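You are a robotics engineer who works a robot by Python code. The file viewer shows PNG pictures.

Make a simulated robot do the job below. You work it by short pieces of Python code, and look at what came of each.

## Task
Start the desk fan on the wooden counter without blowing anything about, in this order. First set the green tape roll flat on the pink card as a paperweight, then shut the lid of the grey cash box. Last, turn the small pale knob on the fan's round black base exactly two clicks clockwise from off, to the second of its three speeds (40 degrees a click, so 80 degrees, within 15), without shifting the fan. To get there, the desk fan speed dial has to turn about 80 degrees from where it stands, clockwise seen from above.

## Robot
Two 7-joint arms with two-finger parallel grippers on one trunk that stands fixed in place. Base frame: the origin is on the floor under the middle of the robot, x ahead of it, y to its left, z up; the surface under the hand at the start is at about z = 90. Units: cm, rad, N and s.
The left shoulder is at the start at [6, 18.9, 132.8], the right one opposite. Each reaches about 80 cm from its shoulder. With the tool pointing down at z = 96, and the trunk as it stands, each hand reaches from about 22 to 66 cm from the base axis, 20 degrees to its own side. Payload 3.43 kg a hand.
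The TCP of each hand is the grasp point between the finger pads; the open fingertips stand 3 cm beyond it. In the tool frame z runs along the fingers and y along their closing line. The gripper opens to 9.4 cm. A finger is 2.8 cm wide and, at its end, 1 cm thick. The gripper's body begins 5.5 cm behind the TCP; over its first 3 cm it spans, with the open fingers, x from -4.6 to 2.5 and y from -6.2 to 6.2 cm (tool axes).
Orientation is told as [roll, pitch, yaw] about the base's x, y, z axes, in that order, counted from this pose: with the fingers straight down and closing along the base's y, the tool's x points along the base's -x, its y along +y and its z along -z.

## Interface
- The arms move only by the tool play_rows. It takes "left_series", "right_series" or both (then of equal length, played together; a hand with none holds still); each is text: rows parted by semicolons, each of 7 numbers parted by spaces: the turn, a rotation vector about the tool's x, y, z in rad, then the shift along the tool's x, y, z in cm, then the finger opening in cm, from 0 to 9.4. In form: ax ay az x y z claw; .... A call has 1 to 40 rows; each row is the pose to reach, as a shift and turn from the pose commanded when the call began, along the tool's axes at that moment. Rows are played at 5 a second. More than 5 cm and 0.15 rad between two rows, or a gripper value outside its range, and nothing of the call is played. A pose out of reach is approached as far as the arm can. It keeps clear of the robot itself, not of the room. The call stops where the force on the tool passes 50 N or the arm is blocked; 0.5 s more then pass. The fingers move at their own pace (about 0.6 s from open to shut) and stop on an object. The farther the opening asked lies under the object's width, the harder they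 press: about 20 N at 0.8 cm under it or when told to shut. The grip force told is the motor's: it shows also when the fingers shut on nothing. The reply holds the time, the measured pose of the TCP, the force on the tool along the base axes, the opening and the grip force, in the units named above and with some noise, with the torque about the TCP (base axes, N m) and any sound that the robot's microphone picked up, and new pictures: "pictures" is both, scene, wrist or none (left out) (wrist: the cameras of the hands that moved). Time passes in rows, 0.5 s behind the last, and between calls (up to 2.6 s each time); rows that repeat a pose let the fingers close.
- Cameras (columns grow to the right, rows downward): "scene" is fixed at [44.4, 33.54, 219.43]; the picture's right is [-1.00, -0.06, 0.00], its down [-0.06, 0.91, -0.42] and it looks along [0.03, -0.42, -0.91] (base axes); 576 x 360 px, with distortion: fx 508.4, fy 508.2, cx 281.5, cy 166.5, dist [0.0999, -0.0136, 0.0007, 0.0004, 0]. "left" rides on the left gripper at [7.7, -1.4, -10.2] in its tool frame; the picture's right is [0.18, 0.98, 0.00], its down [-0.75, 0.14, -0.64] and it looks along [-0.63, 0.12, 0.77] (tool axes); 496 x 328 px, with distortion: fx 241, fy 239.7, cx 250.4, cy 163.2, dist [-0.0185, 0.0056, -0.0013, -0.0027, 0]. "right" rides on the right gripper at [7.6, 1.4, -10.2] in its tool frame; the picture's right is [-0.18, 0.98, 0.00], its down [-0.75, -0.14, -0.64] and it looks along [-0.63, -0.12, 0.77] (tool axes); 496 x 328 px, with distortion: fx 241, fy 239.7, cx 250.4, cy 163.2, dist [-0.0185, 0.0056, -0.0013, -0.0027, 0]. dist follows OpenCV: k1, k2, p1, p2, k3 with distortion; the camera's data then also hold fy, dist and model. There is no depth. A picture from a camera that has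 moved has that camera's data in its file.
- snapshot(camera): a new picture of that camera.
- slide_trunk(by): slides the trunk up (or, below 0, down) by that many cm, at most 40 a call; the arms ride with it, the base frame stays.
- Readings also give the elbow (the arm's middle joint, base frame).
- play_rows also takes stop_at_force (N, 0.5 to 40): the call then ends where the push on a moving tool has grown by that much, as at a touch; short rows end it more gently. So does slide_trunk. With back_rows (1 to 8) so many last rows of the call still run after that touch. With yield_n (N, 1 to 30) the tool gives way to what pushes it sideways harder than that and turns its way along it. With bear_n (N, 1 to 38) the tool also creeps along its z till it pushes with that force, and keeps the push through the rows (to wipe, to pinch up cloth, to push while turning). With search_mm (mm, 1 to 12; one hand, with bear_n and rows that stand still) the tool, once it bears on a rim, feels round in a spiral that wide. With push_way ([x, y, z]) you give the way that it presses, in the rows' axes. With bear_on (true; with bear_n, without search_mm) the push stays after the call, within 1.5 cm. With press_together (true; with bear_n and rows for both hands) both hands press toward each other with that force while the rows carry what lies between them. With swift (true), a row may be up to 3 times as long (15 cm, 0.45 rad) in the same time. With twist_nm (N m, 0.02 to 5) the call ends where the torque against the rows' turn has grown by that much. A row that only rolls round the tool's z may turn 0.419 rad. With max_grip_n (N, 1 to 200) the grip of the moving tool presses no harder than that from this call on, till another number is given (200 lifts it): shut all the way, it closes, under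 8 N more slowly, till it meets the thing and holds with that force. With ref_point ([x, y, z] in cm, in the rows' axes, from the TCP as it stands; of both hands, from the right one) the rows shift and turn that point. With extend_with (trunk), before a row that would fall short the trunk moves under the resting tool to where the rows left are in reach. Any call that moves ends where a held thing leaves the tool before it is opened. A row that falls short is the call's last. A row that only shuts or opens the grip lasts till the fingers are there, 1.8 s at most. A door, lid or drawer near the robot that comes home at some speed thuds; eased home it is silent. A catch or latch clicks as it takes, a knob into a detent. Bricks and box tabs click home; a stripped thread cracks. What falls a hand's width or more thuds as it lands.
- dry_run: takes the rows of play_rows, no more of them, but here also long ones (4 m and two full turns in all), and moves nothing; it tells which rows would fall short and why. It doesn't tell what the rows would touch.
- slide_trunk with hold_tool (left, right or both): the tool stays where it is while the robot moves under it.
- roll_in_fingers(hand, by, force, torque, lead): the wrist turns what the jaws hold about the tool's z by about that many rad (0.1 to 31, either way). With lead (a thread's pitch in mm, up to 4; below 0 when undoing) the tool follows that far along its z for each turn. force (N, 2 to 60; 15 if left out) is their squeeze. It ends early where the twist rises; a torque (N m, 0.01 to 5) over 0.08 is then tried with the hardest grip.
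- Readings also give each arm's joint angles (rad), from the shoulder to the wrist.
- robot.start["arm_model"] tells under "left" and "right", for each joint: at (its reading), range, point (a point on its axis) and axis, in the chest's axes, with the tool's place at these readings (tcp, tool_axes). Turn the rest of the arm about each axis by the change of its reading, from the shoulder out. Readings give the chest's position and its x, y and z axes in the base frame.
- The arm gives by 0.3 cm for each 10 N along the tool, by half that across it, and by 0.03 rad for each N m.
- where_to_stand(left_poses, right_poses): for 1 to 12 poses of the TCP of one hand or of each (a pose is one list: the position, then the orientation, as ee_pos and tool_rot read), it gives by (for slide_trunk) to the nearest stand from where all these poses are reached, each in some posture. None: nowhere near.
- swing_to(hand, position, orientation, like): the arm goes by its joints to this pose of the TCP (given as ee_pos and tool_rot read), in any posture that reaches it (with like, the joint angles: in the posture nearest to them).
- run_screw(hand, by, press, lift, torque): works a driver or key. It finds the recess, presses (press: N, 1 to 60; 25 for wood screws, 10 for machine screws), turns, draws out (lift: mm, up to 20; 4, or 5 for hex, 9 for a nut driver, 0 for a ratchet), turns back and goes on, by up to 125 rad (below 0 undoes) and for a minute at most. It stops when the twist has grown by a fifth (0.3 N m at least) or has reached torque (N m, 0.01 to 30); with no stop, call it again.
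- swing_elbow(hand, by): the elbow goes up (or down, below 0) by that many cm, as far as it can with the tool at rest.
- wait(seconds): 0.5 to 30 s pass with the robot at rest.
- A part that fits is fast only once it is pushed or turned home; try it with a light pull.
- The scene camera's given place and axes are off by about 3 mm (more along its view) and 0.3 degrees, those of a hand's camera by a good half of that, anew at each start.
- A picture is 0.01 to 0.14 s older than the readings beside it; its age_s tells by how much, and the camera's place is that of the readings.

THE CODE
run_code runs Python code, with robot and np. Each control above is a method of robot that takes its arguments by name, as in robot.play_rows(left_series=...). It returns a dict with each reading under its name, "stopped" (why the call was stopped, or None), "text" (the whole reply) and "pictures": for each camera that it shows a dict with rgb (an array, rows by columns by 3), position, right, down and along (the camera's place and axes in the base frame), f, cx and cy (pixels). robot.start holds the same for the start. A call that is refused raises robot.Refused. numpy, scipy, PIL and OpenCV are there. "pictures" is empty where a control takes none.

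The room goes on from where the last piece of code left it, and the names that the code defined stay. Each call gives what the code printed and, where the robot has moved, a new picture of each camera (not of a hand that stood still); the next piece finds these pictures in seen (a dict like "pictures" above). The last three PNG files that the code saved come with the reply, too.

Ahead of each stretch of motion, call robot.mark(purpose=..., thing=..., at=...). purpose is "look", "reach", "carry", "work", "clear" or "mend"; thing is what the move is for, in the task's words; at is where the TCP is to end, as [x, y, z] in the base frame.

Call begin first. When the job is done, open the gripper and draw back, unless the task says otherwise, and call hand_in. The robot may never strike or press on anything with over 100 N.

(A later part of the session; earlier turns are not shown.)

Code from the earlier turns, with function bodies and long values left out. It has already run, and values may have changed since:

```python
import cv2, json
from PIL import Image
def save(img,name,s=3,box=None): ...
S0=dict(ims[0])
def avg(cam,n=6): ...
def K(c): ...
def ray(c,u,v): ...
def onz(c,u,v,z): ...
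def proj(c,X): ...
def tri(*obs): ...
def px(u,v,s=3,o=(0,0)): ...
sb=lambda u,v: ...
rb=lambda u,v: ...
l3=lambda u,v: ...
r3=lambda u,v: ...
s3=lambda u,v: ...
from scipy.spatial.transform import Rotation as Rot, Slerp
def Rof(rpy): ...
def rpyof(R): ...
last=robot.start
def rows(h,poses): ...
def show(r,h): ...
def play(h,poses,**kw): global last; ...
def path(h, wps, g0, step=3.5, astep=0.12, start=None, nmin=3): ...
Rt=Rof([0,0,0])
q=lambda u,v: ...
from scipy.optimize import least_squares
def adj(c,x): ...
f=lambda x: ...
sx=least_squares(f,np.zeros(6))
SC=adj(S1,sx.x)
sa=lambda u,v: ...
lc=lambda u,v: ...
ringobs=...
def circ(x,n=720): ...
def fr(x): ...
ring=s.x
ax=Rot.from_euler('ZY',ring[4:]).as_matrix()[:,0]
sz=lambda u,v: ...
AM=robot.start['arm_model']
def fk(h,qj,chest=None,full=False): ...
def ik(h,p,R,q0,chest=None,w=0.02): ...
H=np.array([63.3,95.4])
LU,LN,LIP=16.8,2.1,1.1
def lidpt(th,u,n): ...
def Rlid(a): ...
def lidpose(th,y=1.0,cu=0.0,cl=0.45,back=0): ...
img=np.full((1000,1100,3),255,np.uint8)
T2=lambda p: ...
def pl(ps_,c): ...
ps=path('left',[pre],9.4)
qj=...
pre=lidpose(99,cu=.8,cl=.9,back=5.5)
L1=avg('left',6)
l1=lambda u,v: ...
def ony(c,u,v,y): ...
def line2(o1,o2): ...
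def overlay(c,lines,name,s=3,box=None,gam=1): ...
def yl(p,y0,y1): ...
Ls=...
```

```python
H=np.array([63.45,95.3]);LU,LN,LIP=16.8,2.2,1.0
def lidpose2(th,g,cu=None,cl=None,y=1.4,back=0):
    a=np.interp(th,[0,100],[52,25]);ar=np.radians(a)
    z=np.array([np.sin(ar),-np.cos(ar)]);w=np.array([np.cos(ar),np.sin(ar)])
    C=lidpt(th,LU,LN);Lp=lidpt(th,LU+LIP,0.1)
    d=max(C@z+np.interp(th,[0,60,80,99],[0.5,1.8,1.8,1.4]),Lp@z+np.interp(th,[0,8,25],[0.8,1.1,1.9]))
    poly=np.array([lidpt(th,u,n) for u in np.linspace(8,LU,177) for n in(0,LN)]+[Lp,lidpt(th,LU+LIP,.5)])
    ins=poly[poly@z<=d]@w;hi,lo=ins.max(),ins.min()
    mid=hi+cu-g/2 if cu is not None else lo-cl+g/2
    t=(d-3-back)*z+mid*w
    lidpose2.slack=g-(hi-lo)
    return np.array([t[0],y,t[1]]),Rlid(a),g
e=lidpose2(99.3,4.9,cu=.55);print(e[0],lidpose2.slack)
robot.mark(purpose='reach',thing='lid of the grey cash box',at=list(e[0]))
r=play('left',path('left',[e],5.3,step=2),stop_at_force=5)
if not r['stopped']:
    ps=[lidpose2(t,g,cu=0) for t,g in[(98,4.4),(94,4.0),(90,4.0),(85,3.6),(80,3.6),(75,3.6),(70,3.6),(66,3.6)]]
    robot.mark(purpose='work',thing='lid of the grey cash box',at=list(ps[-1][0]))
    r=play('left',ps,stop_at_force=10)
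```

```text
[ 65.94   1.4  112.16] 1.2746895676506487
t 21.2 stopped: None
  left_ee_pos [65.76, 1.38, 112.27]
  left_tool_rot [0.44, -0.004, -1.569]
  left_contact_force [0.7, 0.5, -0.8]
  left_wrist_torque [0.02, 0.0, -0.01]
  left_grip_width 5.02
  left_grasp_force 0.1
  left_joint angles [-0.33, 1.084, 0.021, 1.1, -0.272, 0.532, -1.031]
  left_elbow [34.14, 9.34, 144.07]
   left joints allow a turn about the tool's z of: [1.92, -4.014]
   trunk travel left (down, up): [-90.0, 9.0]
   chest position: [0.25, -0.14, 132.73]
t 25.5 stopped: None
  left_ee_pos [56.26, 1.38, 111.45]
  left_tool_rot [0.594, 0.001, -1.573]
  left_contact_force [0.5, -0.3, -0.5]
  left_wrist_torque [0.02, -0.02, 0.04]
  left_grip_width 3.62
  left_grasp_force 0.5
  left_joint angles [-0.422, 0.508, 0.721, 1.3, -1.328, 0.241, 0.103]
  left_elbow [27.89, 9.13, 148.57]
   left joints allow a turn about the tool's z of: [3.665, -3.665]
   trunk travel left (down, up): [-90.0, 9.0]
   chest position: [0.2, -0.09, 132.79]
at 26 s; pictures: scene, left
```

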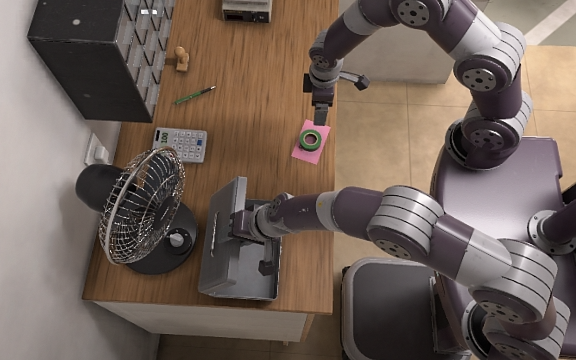

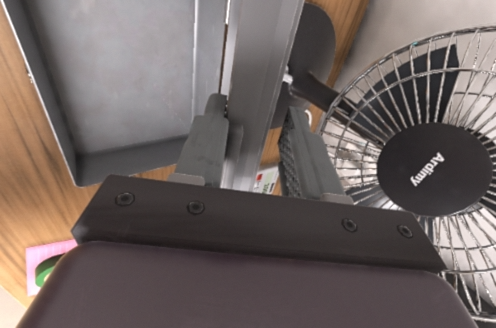

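```python
L2=avg('left',6);S2=adj(avg('scene',8),sx.x)
th=61.5
Ls=[(yl(lidpt(th,LU,0),-13,11),(255,0,0)),(yl(lidpt(th,LU,LN),-13,11),(255,0,0)),(yl(lidpt(th,LU+LIP,.1),-4.4,2.4),(0,255,0)),(yl(lidpt(th,LU+LIP,.5),-4.4,2.4),(0,255,0)),(yl(H,-13,11),(0,0,255))]
overlay(L2,Ls,'a.png',5,(150,0,496,260),gam=.8);overlay(S2,Ls,'b.png',9,(120,165,290,305),gam=.7)
for t in (60,50,40,30,20,10,5,2,0,-1):
    p=lidpose2(t,3.6,cl=0);print(t,p[0],round(lidpose2.slack,2),p[0]+p[1]@[0,-1.8,3],p[0]+p[1]@[0,1.8,3])
```

```text
60 [ 55.77   1.4  111.58] 1.21 [ 56.07   1.4  108.09] [ 58.99   1.4  110.2 ]
50 [ 53.14   1.4  110.44] 1.36 [ 53.6    1.4  106.98] [ 56.42   1.4  109.22]
40 [ 50.6    1.4  108.73] 1.17 [ 51.22   1.4  105.29] [ 53.93   1.4  107.66]
30 [ 48.62   1.4  106.33] 0.88 [ 49.4    1.4  102.92] [ 52.     1.4  105.41]
20 [ 47.02   1.4  103.71] 0.6 [ 47.97   1.4  100.34] [ 50.44   1.4  102.95]
10 [ 45.74   1.4  101.03] 0.47 [46.84  1.4  97.71] [ 49.19   1.4  100.44]
5 [45.31  1.4  99.62] 0.4 [46.49  1.4  96.32] [48.77  1.4  99.11]
2 [45.12  1.4  98.75] 0.36 [46.35  1.4  95.48] [48.59  1.4  98.29]
0 [45.02  1.4  98.17] 0.31 [46.28  1.4  94.91] [48.5   1.4  97.74]
-1 [45.03  1.4  97.86] 0.27 [46.28  1.4  94.6 ] [48.5   1.4  97.43]
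at 26 s; pictures: a.png, b.png
```

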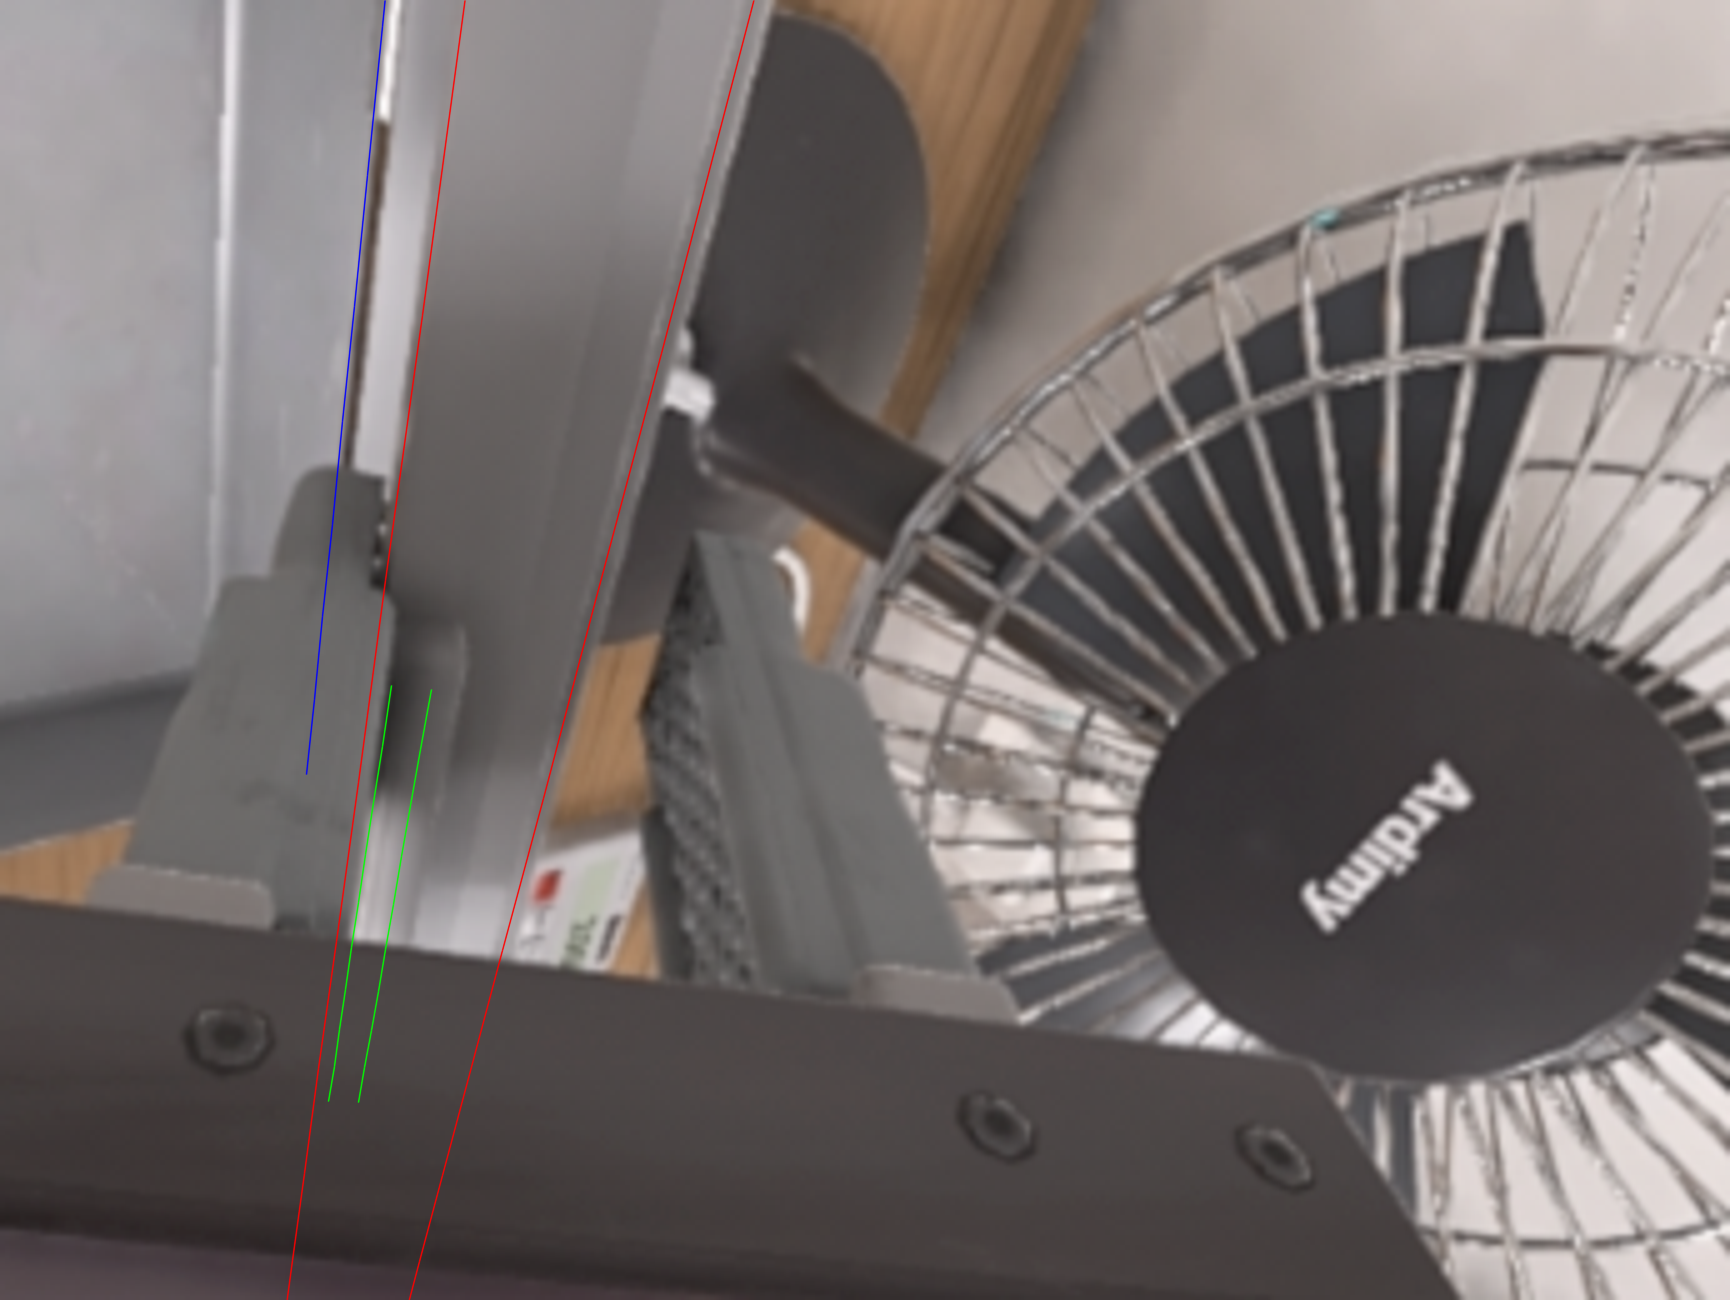

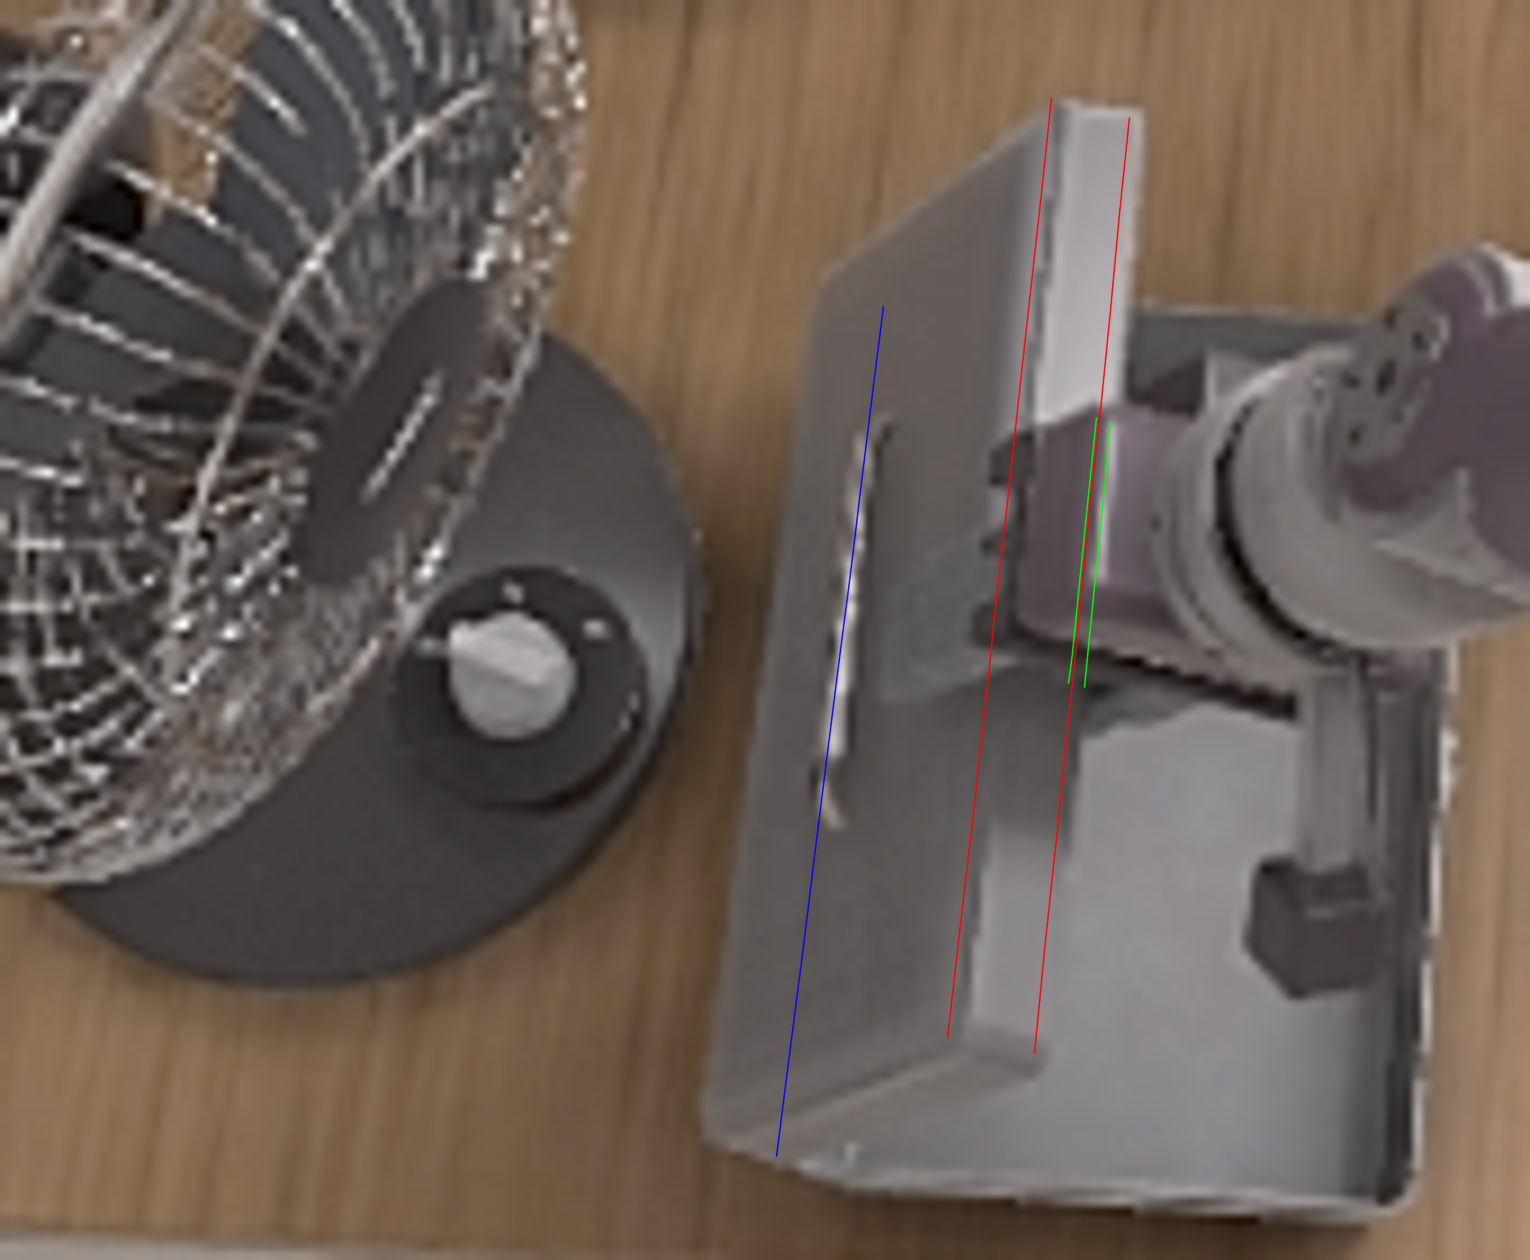

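```python
ps=[lidpose2(t,3.6 if t>30 else 4.0,cl=0) for t in (58,54,50,46,42,38,34,30,26,22,18,15,12,9,7,5,3.5,2.3,1.3,.5,-.2,-.8,-1.2)]
robot.mark(purpose='work',thing='lid of the grey cash box',at=list(ps[-1][0]))
r=play('left',ps,stop_at_force=7)
L3=avg('left',6);S3=adj(avg('scene',12),sx.x)
save(L3['rgb'],'a.png',3);overlay(S3,[],'b.png',9,(120,165,300,305),gam=.7)
```

```text
t 34.5 stopped: stopped in row 23 (left hand): the force on the tool changed by as much as was asked; the commanded pose now lies on the row's line, as far along as the tool got
  left_ee_pos [45.11, 1.21, 98.55]
  left_tool_rot [0.916, 0.0, -1.57]
  left_contact_force [0.6, -0.4, 0.5]
  left_wrist_torque [0.02, -0.05, 0.0]
  left_grip_width 4.07
  left_grasp_force 0.7
  left_joint angles [-0.654, 0.503, 1.485, 0.986, -2.391, 0.789, 1.429]
  left_elbow [22.19, 6.47, 137.16]
   left joints allow a turn about the tool's z of: [4.538, -1.571]
   trunk travel left (down, up): [-90.1, 8.9]
   chest position: [0.18, -0.1, 132.84]
   heard: click
   stopped in row 23 (left hand): the force on the tool changed by as much as was asked; the commanded pose now lies on the row's line, as far along as the tool got
at 35 s; pictures: scene, left, a.png, b.png
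```

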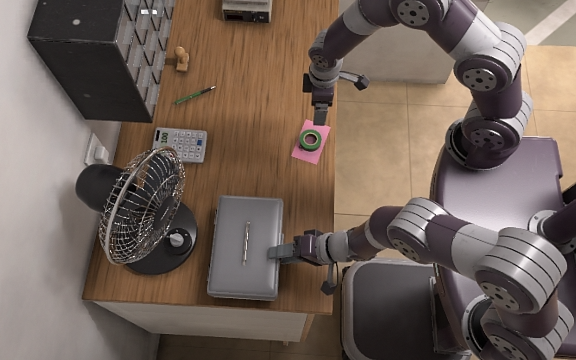

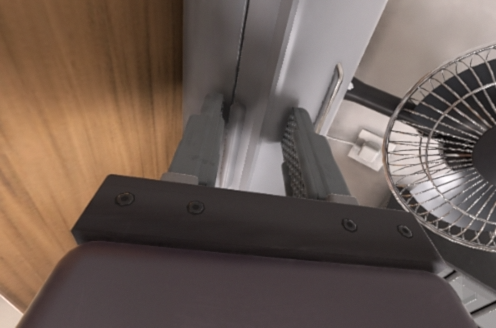

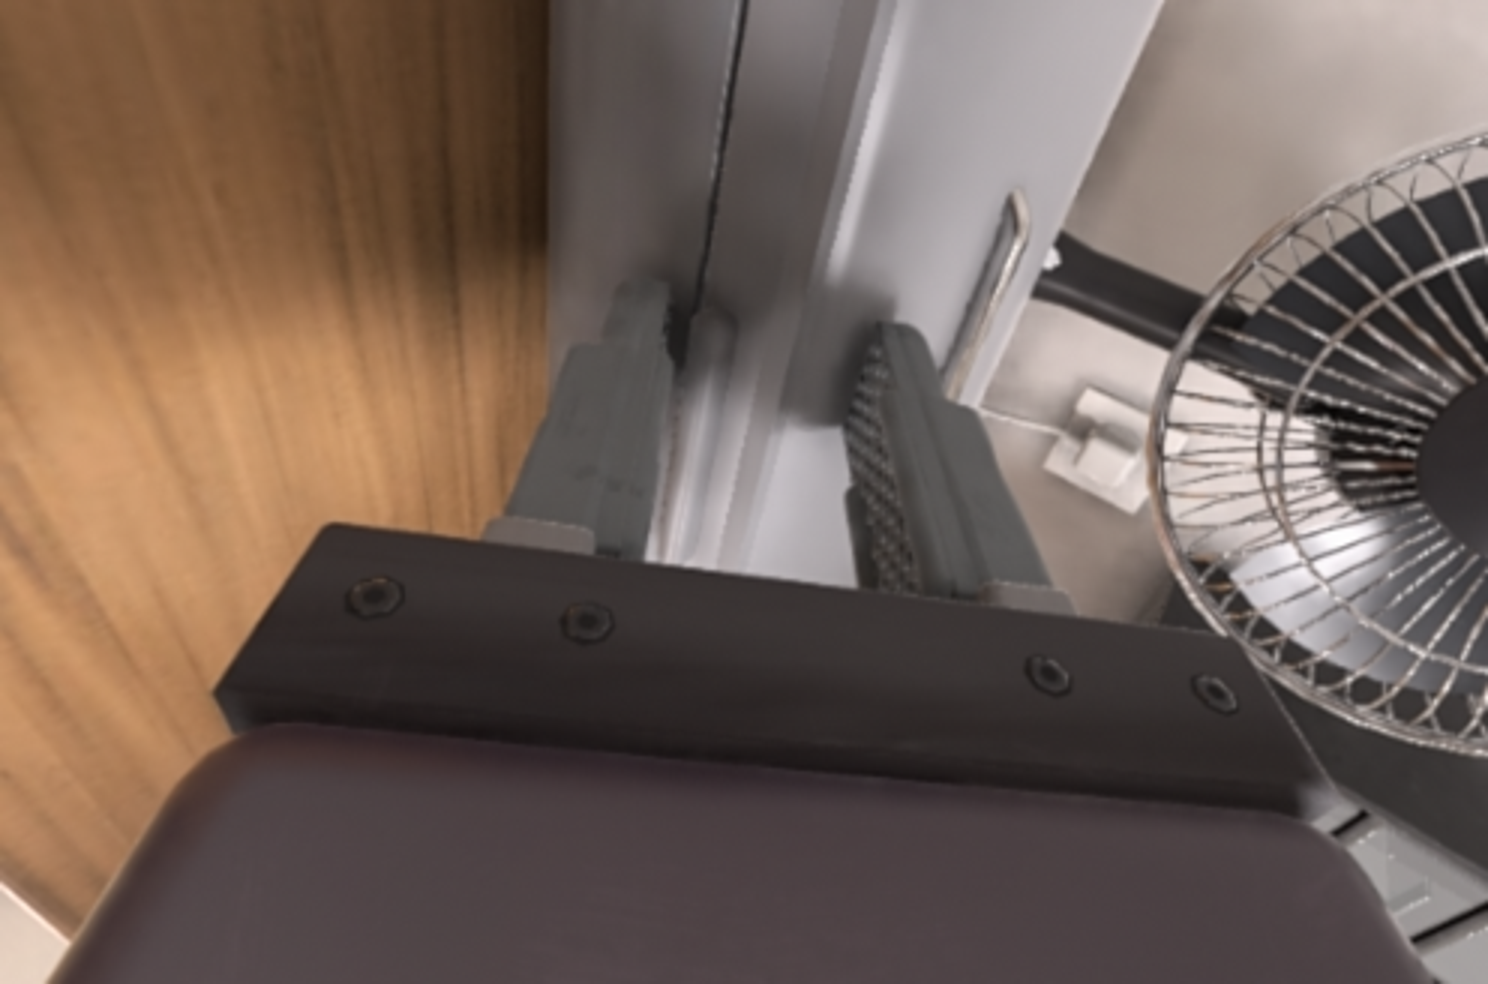

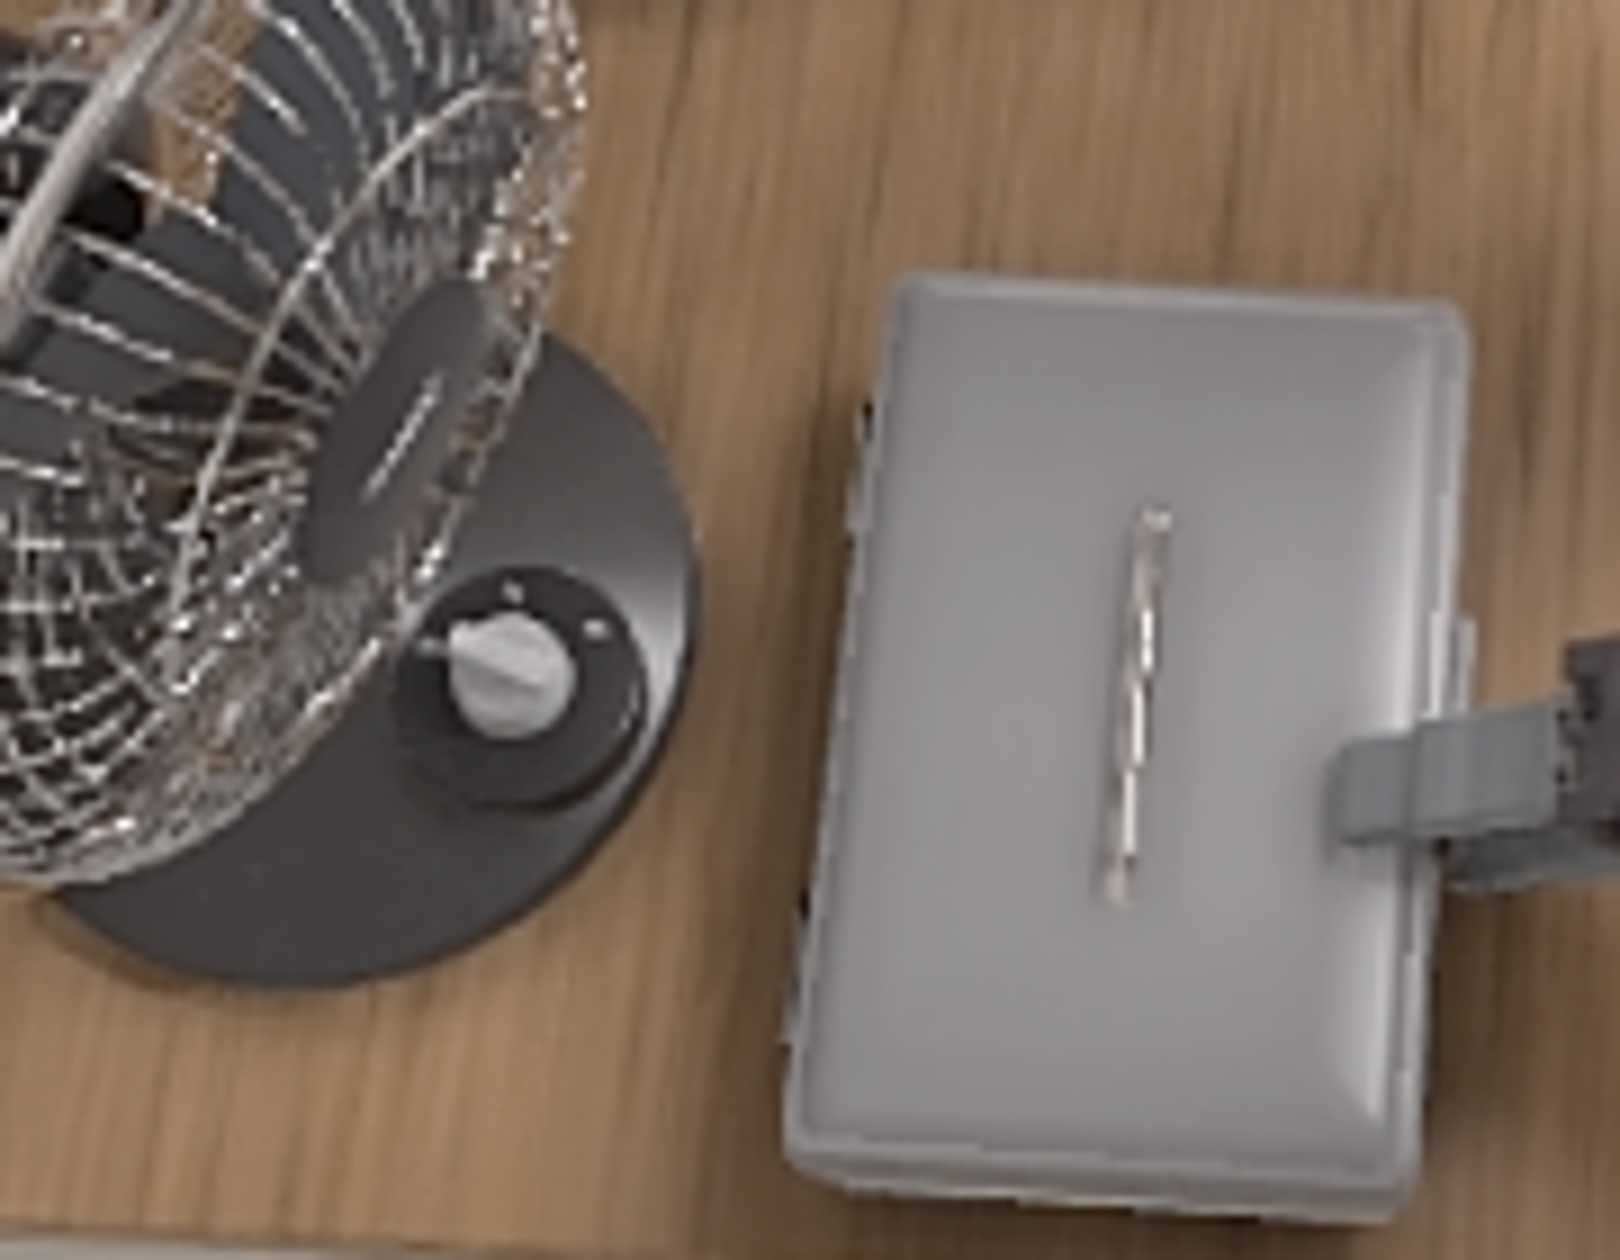

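```python
s9=lambda u,v:(S3,*px(u,v,9,(120,165)))
l2=lambda u,v:(L2,*px(u,v,5,(150,0)))
l33=lambda u,v:(L3,*px(u,v))
print('bar far end',tri(s9(455,632),l2(712,398),l33(1059,258)),tri(l2(712,398),l33(1059,258)))
print('hub',tri(s9(403,438),l2(1385,848)))
print('handle',tri(s9(1117,895),l33(1015,195)),onz(*s9(1157,515),98.5), line2(s9(1135,700),l33(990,310)))
ringobs2=ringobs+[l2(*p) for p in[(1700,140),(1500,178),(1320,218),(1130,320),(990,445),(895,555),(850,660)]]+[l33(*p) for p in[(1470,140),(1330,200),(1240,272),(1175,360),(1155,470),(1180,580),(1280,680),(1400,740)]]+[l1(*p) for p in[(1450,14),(1250,25),(1040,105),(900,230)]]
def fit(obs,x0):
    def fr(x):
        C=circ(x,6000);return np.r_[[np.min(np.linalg.norm(proj(o[0],C)-o[1:],axis=1)) for o in obs]]
    s=least_squares(fr,x0,diff_step=1e-3);print(s.x,s.fun.max());return s.x
ring=fit(ringobs2,ring+[0,0,.8,0,0,0.02])
inobs=[l2(*p) for p in[(1700,368),(1500,345),(1310,385),(1120,480),(990,620),(935,800)]]+[l1(*p) for p in[(1170,138),(1320,185),(1450,350),(1440,590),(1320,735),(1000,178),(880,262)]]+[s9(*p) for p in[(480,92),(320,250),(205,490),(180,600)]]+[l33(*p) for p in[(1470,255),(1340,330),(1290,440),(1310,530),(1420,610)]]
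ring2=fit(inobs,np.r_[ring[:3]-4*ax,8.2,ring[4:]])
ax=Rot.from_euler('ZY',ring[4:]).as_matrix()[:,0]
for z in(94,95,96,97):
    print(z,'bar',onz(*s9(455,632),z),onz(*s9(555,672),z),'knob',onz(*s9(450,680),z),onz(*s9(575,680),z),onz(*s9(510,740),z),onz(*s9(515,612),z),'plate',onz(*s9(393,685),z),onz(*s9(645,685),z),onz(*s9(520,566),z),onz(*s9(515,800),z))
overlay(S3,[],'a.png',30,(158,222,200,260),gam=.7)
overlay(L2,[],'b.png',20,(265,50,315,105),gam=.7)
overlay(L3,[(circ(ring),(0,255,255)),(circ(ring2),(0,255,255))],'c.png',7,(320,30,496,260),gam=.8)
```

```text
bar far end (array([74.02, -2.05, 96.45]), [0.33, 0.26, 0.16]) (array([74.53, -2.07, 96.21]), [0.03, 0.03])
hub (array([ 71.03,  -0.95, 116.41]), [0.14, 0.14])
handle (array([54.88,  4.39, 98.36]), [0.06, 0.06]) [54.76 -6.16 98.5 ] [54.84 -0.81 98.91]
[ 75.36  -2.85 116.33  13.16  -0.36  -0.02] 2.353586816993253
[ 72.02  -1.22 116.44   8.15  -0.34   0.03] 9.250461157437801
94 bar [74.46 -3.06 94.  ] [71.51 -2.08 94.  ] knob [74.38 -1.68 94.  ] [70.92 -1.88 94.  ] [72.45 -0.08 94.  ] [72.88 -3.74 94.  ] plate [75.92 -1.45 94.  ] [68.96 -1.85 94.  ] [72.94 -5.08 94.  ] [72.06  1.59 94.  ]
95 bar [74.21 -2.77 95.  ] [71.29 -1.79 95.  ] knob [74.13 -1.4  95.  ] [70.7  -1.59 95.  ] [72.23  0.19 95.  ] [72.65 -3.44 95.  ] plate [75.67 -1.17 95.  ] [68.76 -1.56 95.  ] [72.71 -4.77 95.  ] [71.83  1.85 95.  ]
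96 bar [73.97 -2.48 96.  ] [71.07 -1.5  96.  ] knob [73.89 -1.12 96.  ] [70.49 -1.31 96.  ] [72.    0.46 96.  ] [72.42 -3.14 96.  ] plate [75.42 -0.89 96.  ] [68.56 -1.28 96.  ] [72.48 -4.46 96.  ] [71.61  2.1  96.  ]
97 bar [73.73 -2.18 97.  ] [70.85 -1.22 97.  ] knob [73.65 -0.84 97.  ] [70.28 -1.03 97.  ] [71.78  0.73 97.  ] [72.19 -2.84 97.  ] plate [75.16 -0.61 97.  ] [68.36 -1.   97.  ] [72.25 -4.15 97.  ] [71.39  2.36 97.  ]
at 35 s; pictures: a.png, b.png, c.png
```

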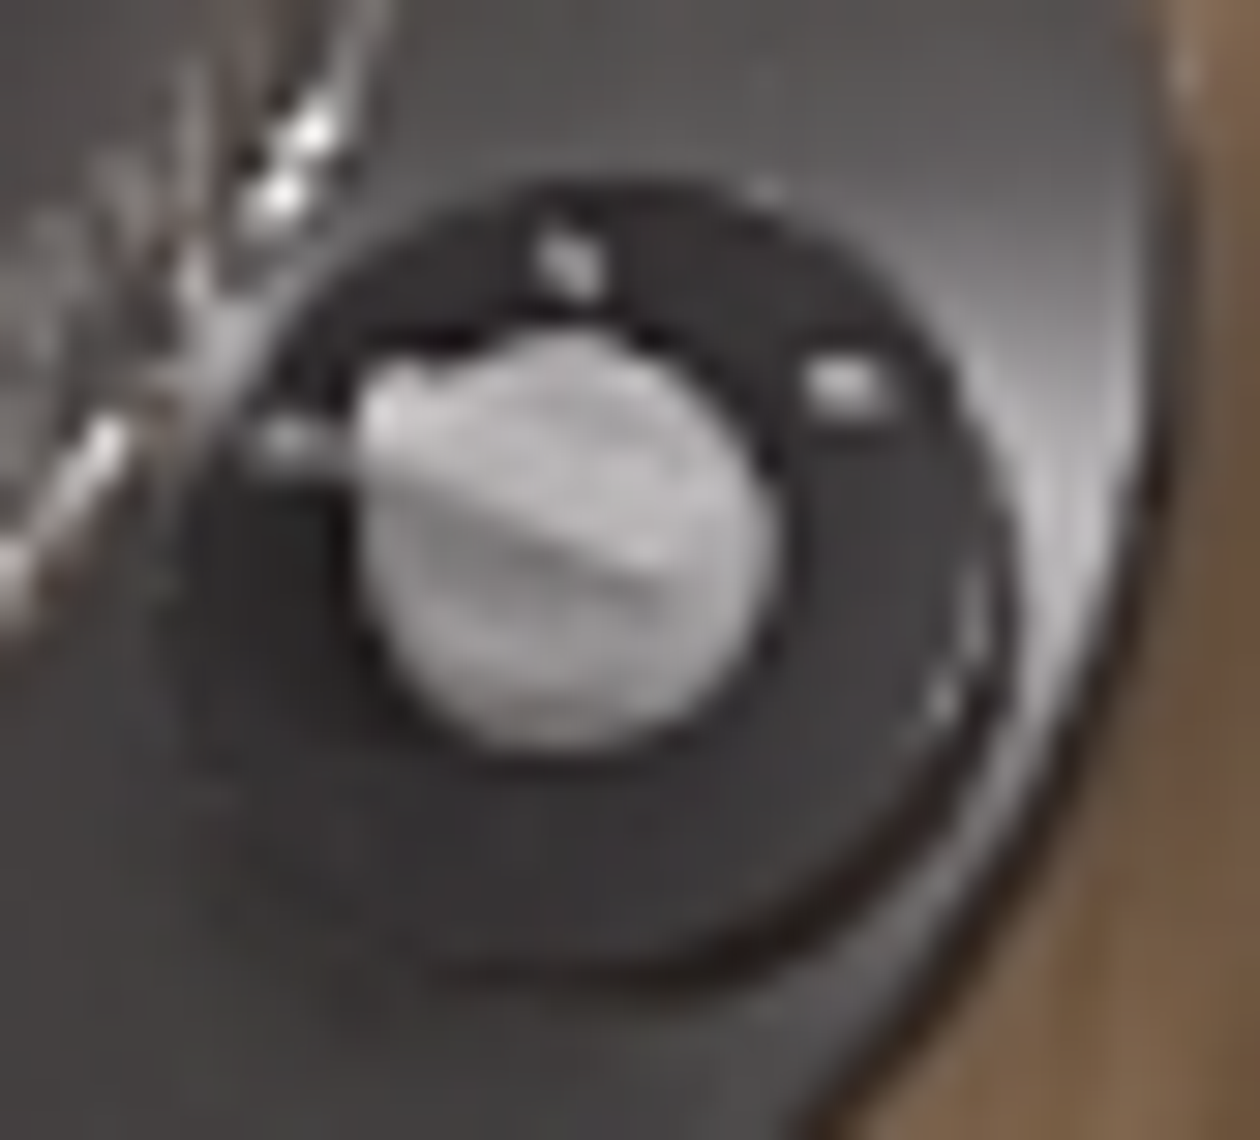

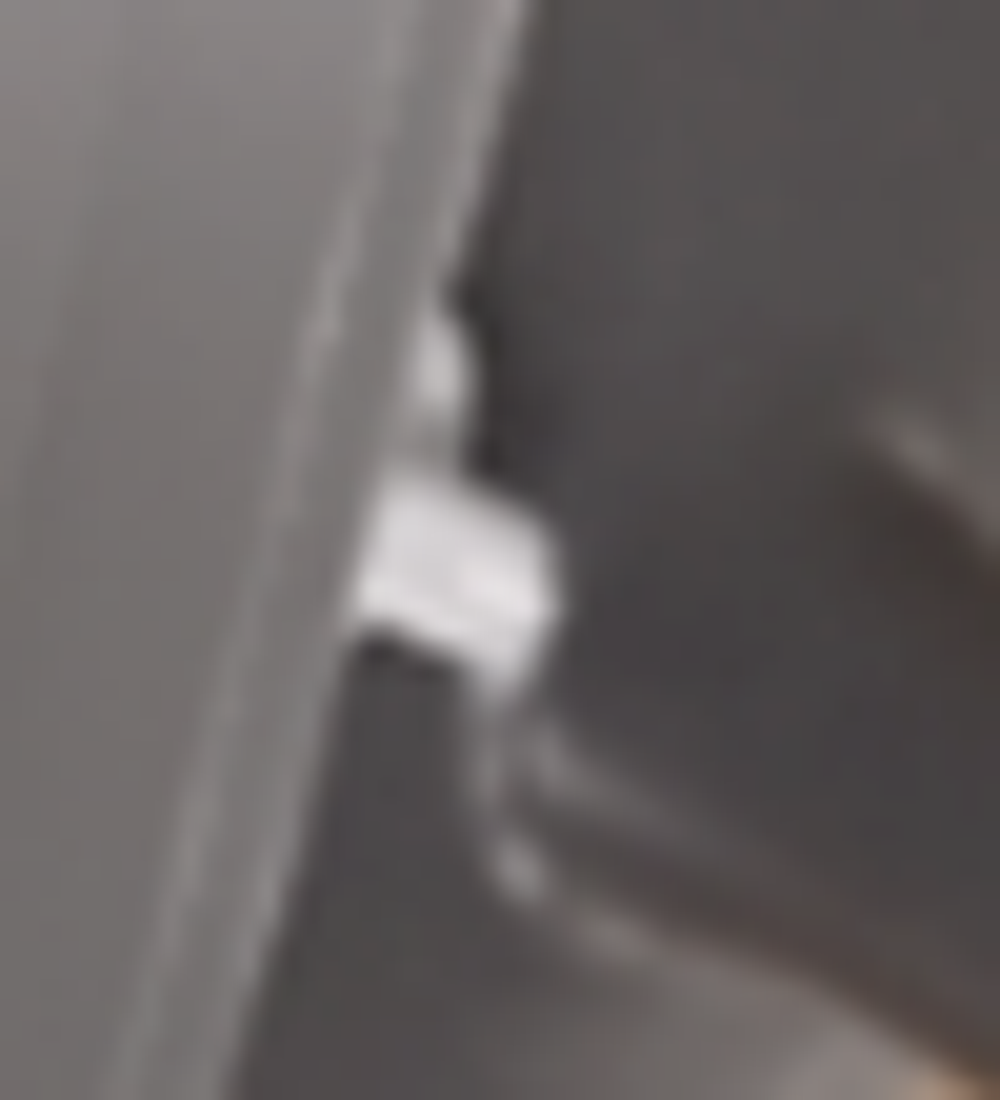

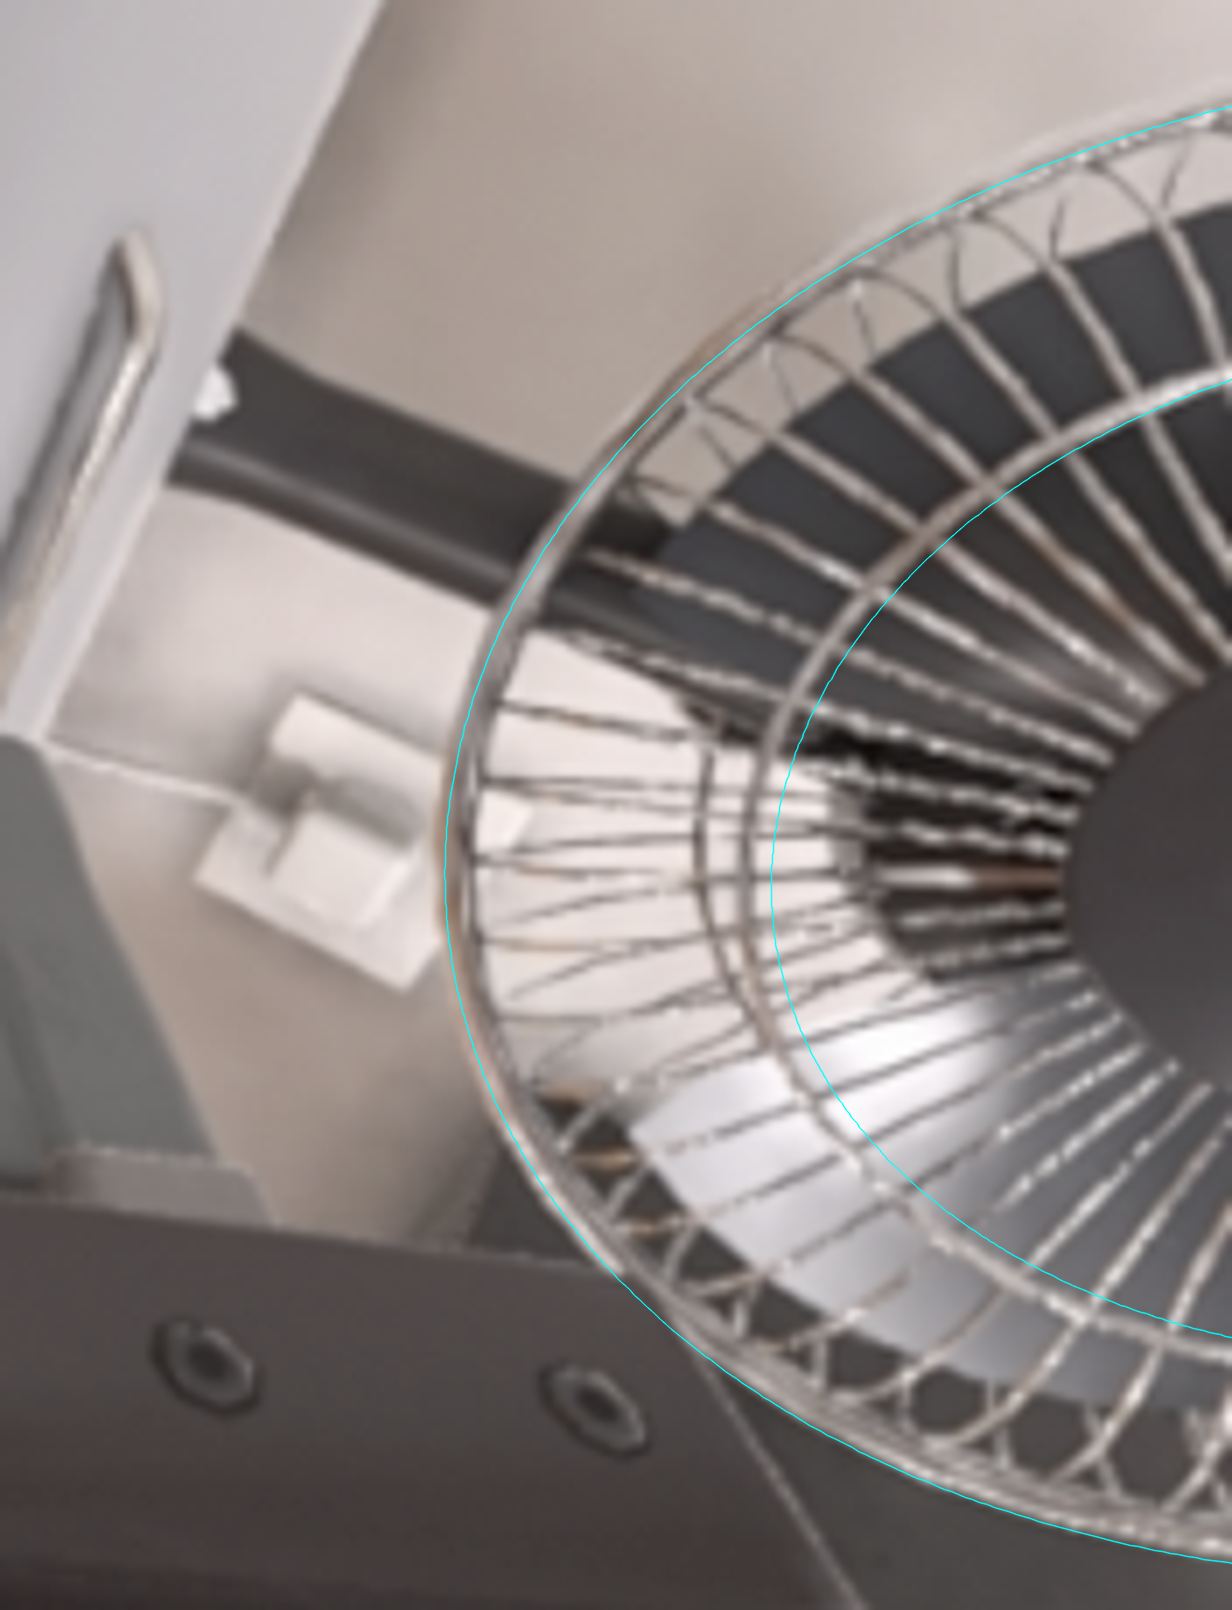

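```python
def boxl(x0,x1,y0,y1,z0,z1):
    c=lambda i,j,k:[(x0,x1)[i],(y0,y1)[j],(z0,z1)[k]]
    return np.array([c(*t) for t in [(0,0,0),(1,0,0),(1,1,0),(0,1,0),(0,0,0),(0,0,1),(1,0,1),(1,0,0),(1,0,1),(1,1,1),(1,1,0),(1,1,1),(0,1,1),(0,1,0),(0,1,1),(0,0,1)]],float)
def camaxes(h):
    s=1 if h=='left' else -1
    return np.array([7.65,-1.4*s,-10.2]),np.array([[.18*s,.98,0],[-.75,.14*s,-.64],[-.63,.12*s,.77]]).T
def handlines(h,p,R,g):
    cp,cR=camaxes(h)
    L=[(boxl(-2.5,2.5,-4.3,4.3,-10.5,-5.5),(255,0,0)),(boxl(-4.6,-2.5,-2,2,-12,-8),(0,255,0)),(boxl(-1.4,1.4,g/2,g/2+1,-5.5,3),(0,255,255)),(boxl(-1.4,1.4,-g/2-1,-g/2,-5.5,3),(0,255,255)),(cp+boxl(-1.5,1.5,-1.5,1.5,-2.5,0)@cR.T,(255,255,0))]
    return [(np.array(p)+l@R.T,c) for l,c in L]
S0c=adj(S0,sx.x)
overlay(S0c,handlines('right',[35.7,-20.97,123.67],Rt,9.4),'t1.png',9,(305,65,405,165),gam=.55)
overlay(S3,handlines('right',last['right_ee_pos'],Rt,8.2),'t2.png',9,(285,35,385,135),gam=.55)
overlay(S0c,handlines('left',[39.1,13.79,123.69],Rt,9.4),'t3.png',9,(270,230,370,330),gam=.55)
overlay(S3,handlines('left',last['left_ee_pos'],Rof(last['left_tool_rot']),4.07),'t4.png',9,(262,205,362,305),gam=.55)
A=[np.array(Image.open(f't{i}.png')) for i in(1,2,3,4)]
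Image.fromarray(np.vstack([np.hstack(A[:2]),np.hstack(A[2:])])).save('a.png')
overlay(S0c,[],'t1.png',9,(305,65,405,165),gam=.55)
overlay(S3,[],'t2.png',9,(285,35,385,135),gam=.55)
overlay(S0c,[],'t3.png',9,(270,230,370,330),gam=.55)
overlay(S3,[],'t4.png',9,(262,205,362,305),gam=.55)
B=[np.array(Image.open(f't{i}.png')) for i in(1,2,3,4)]
import os
for i in(1,2,3,4): os.remove(f't{i}.png')
Image.fromarray(np.vstack([np.hstack(B[:2]),np.hstack(B[2:])])).save('b.png')
overlay(L3,handlines('left',last['left_ee_pos'],Rof(last['left_tool_rot']),4.07)[:4],'c.png',2)
```

```text
at 35 s; pictures: a.png, b.png, c.png
```

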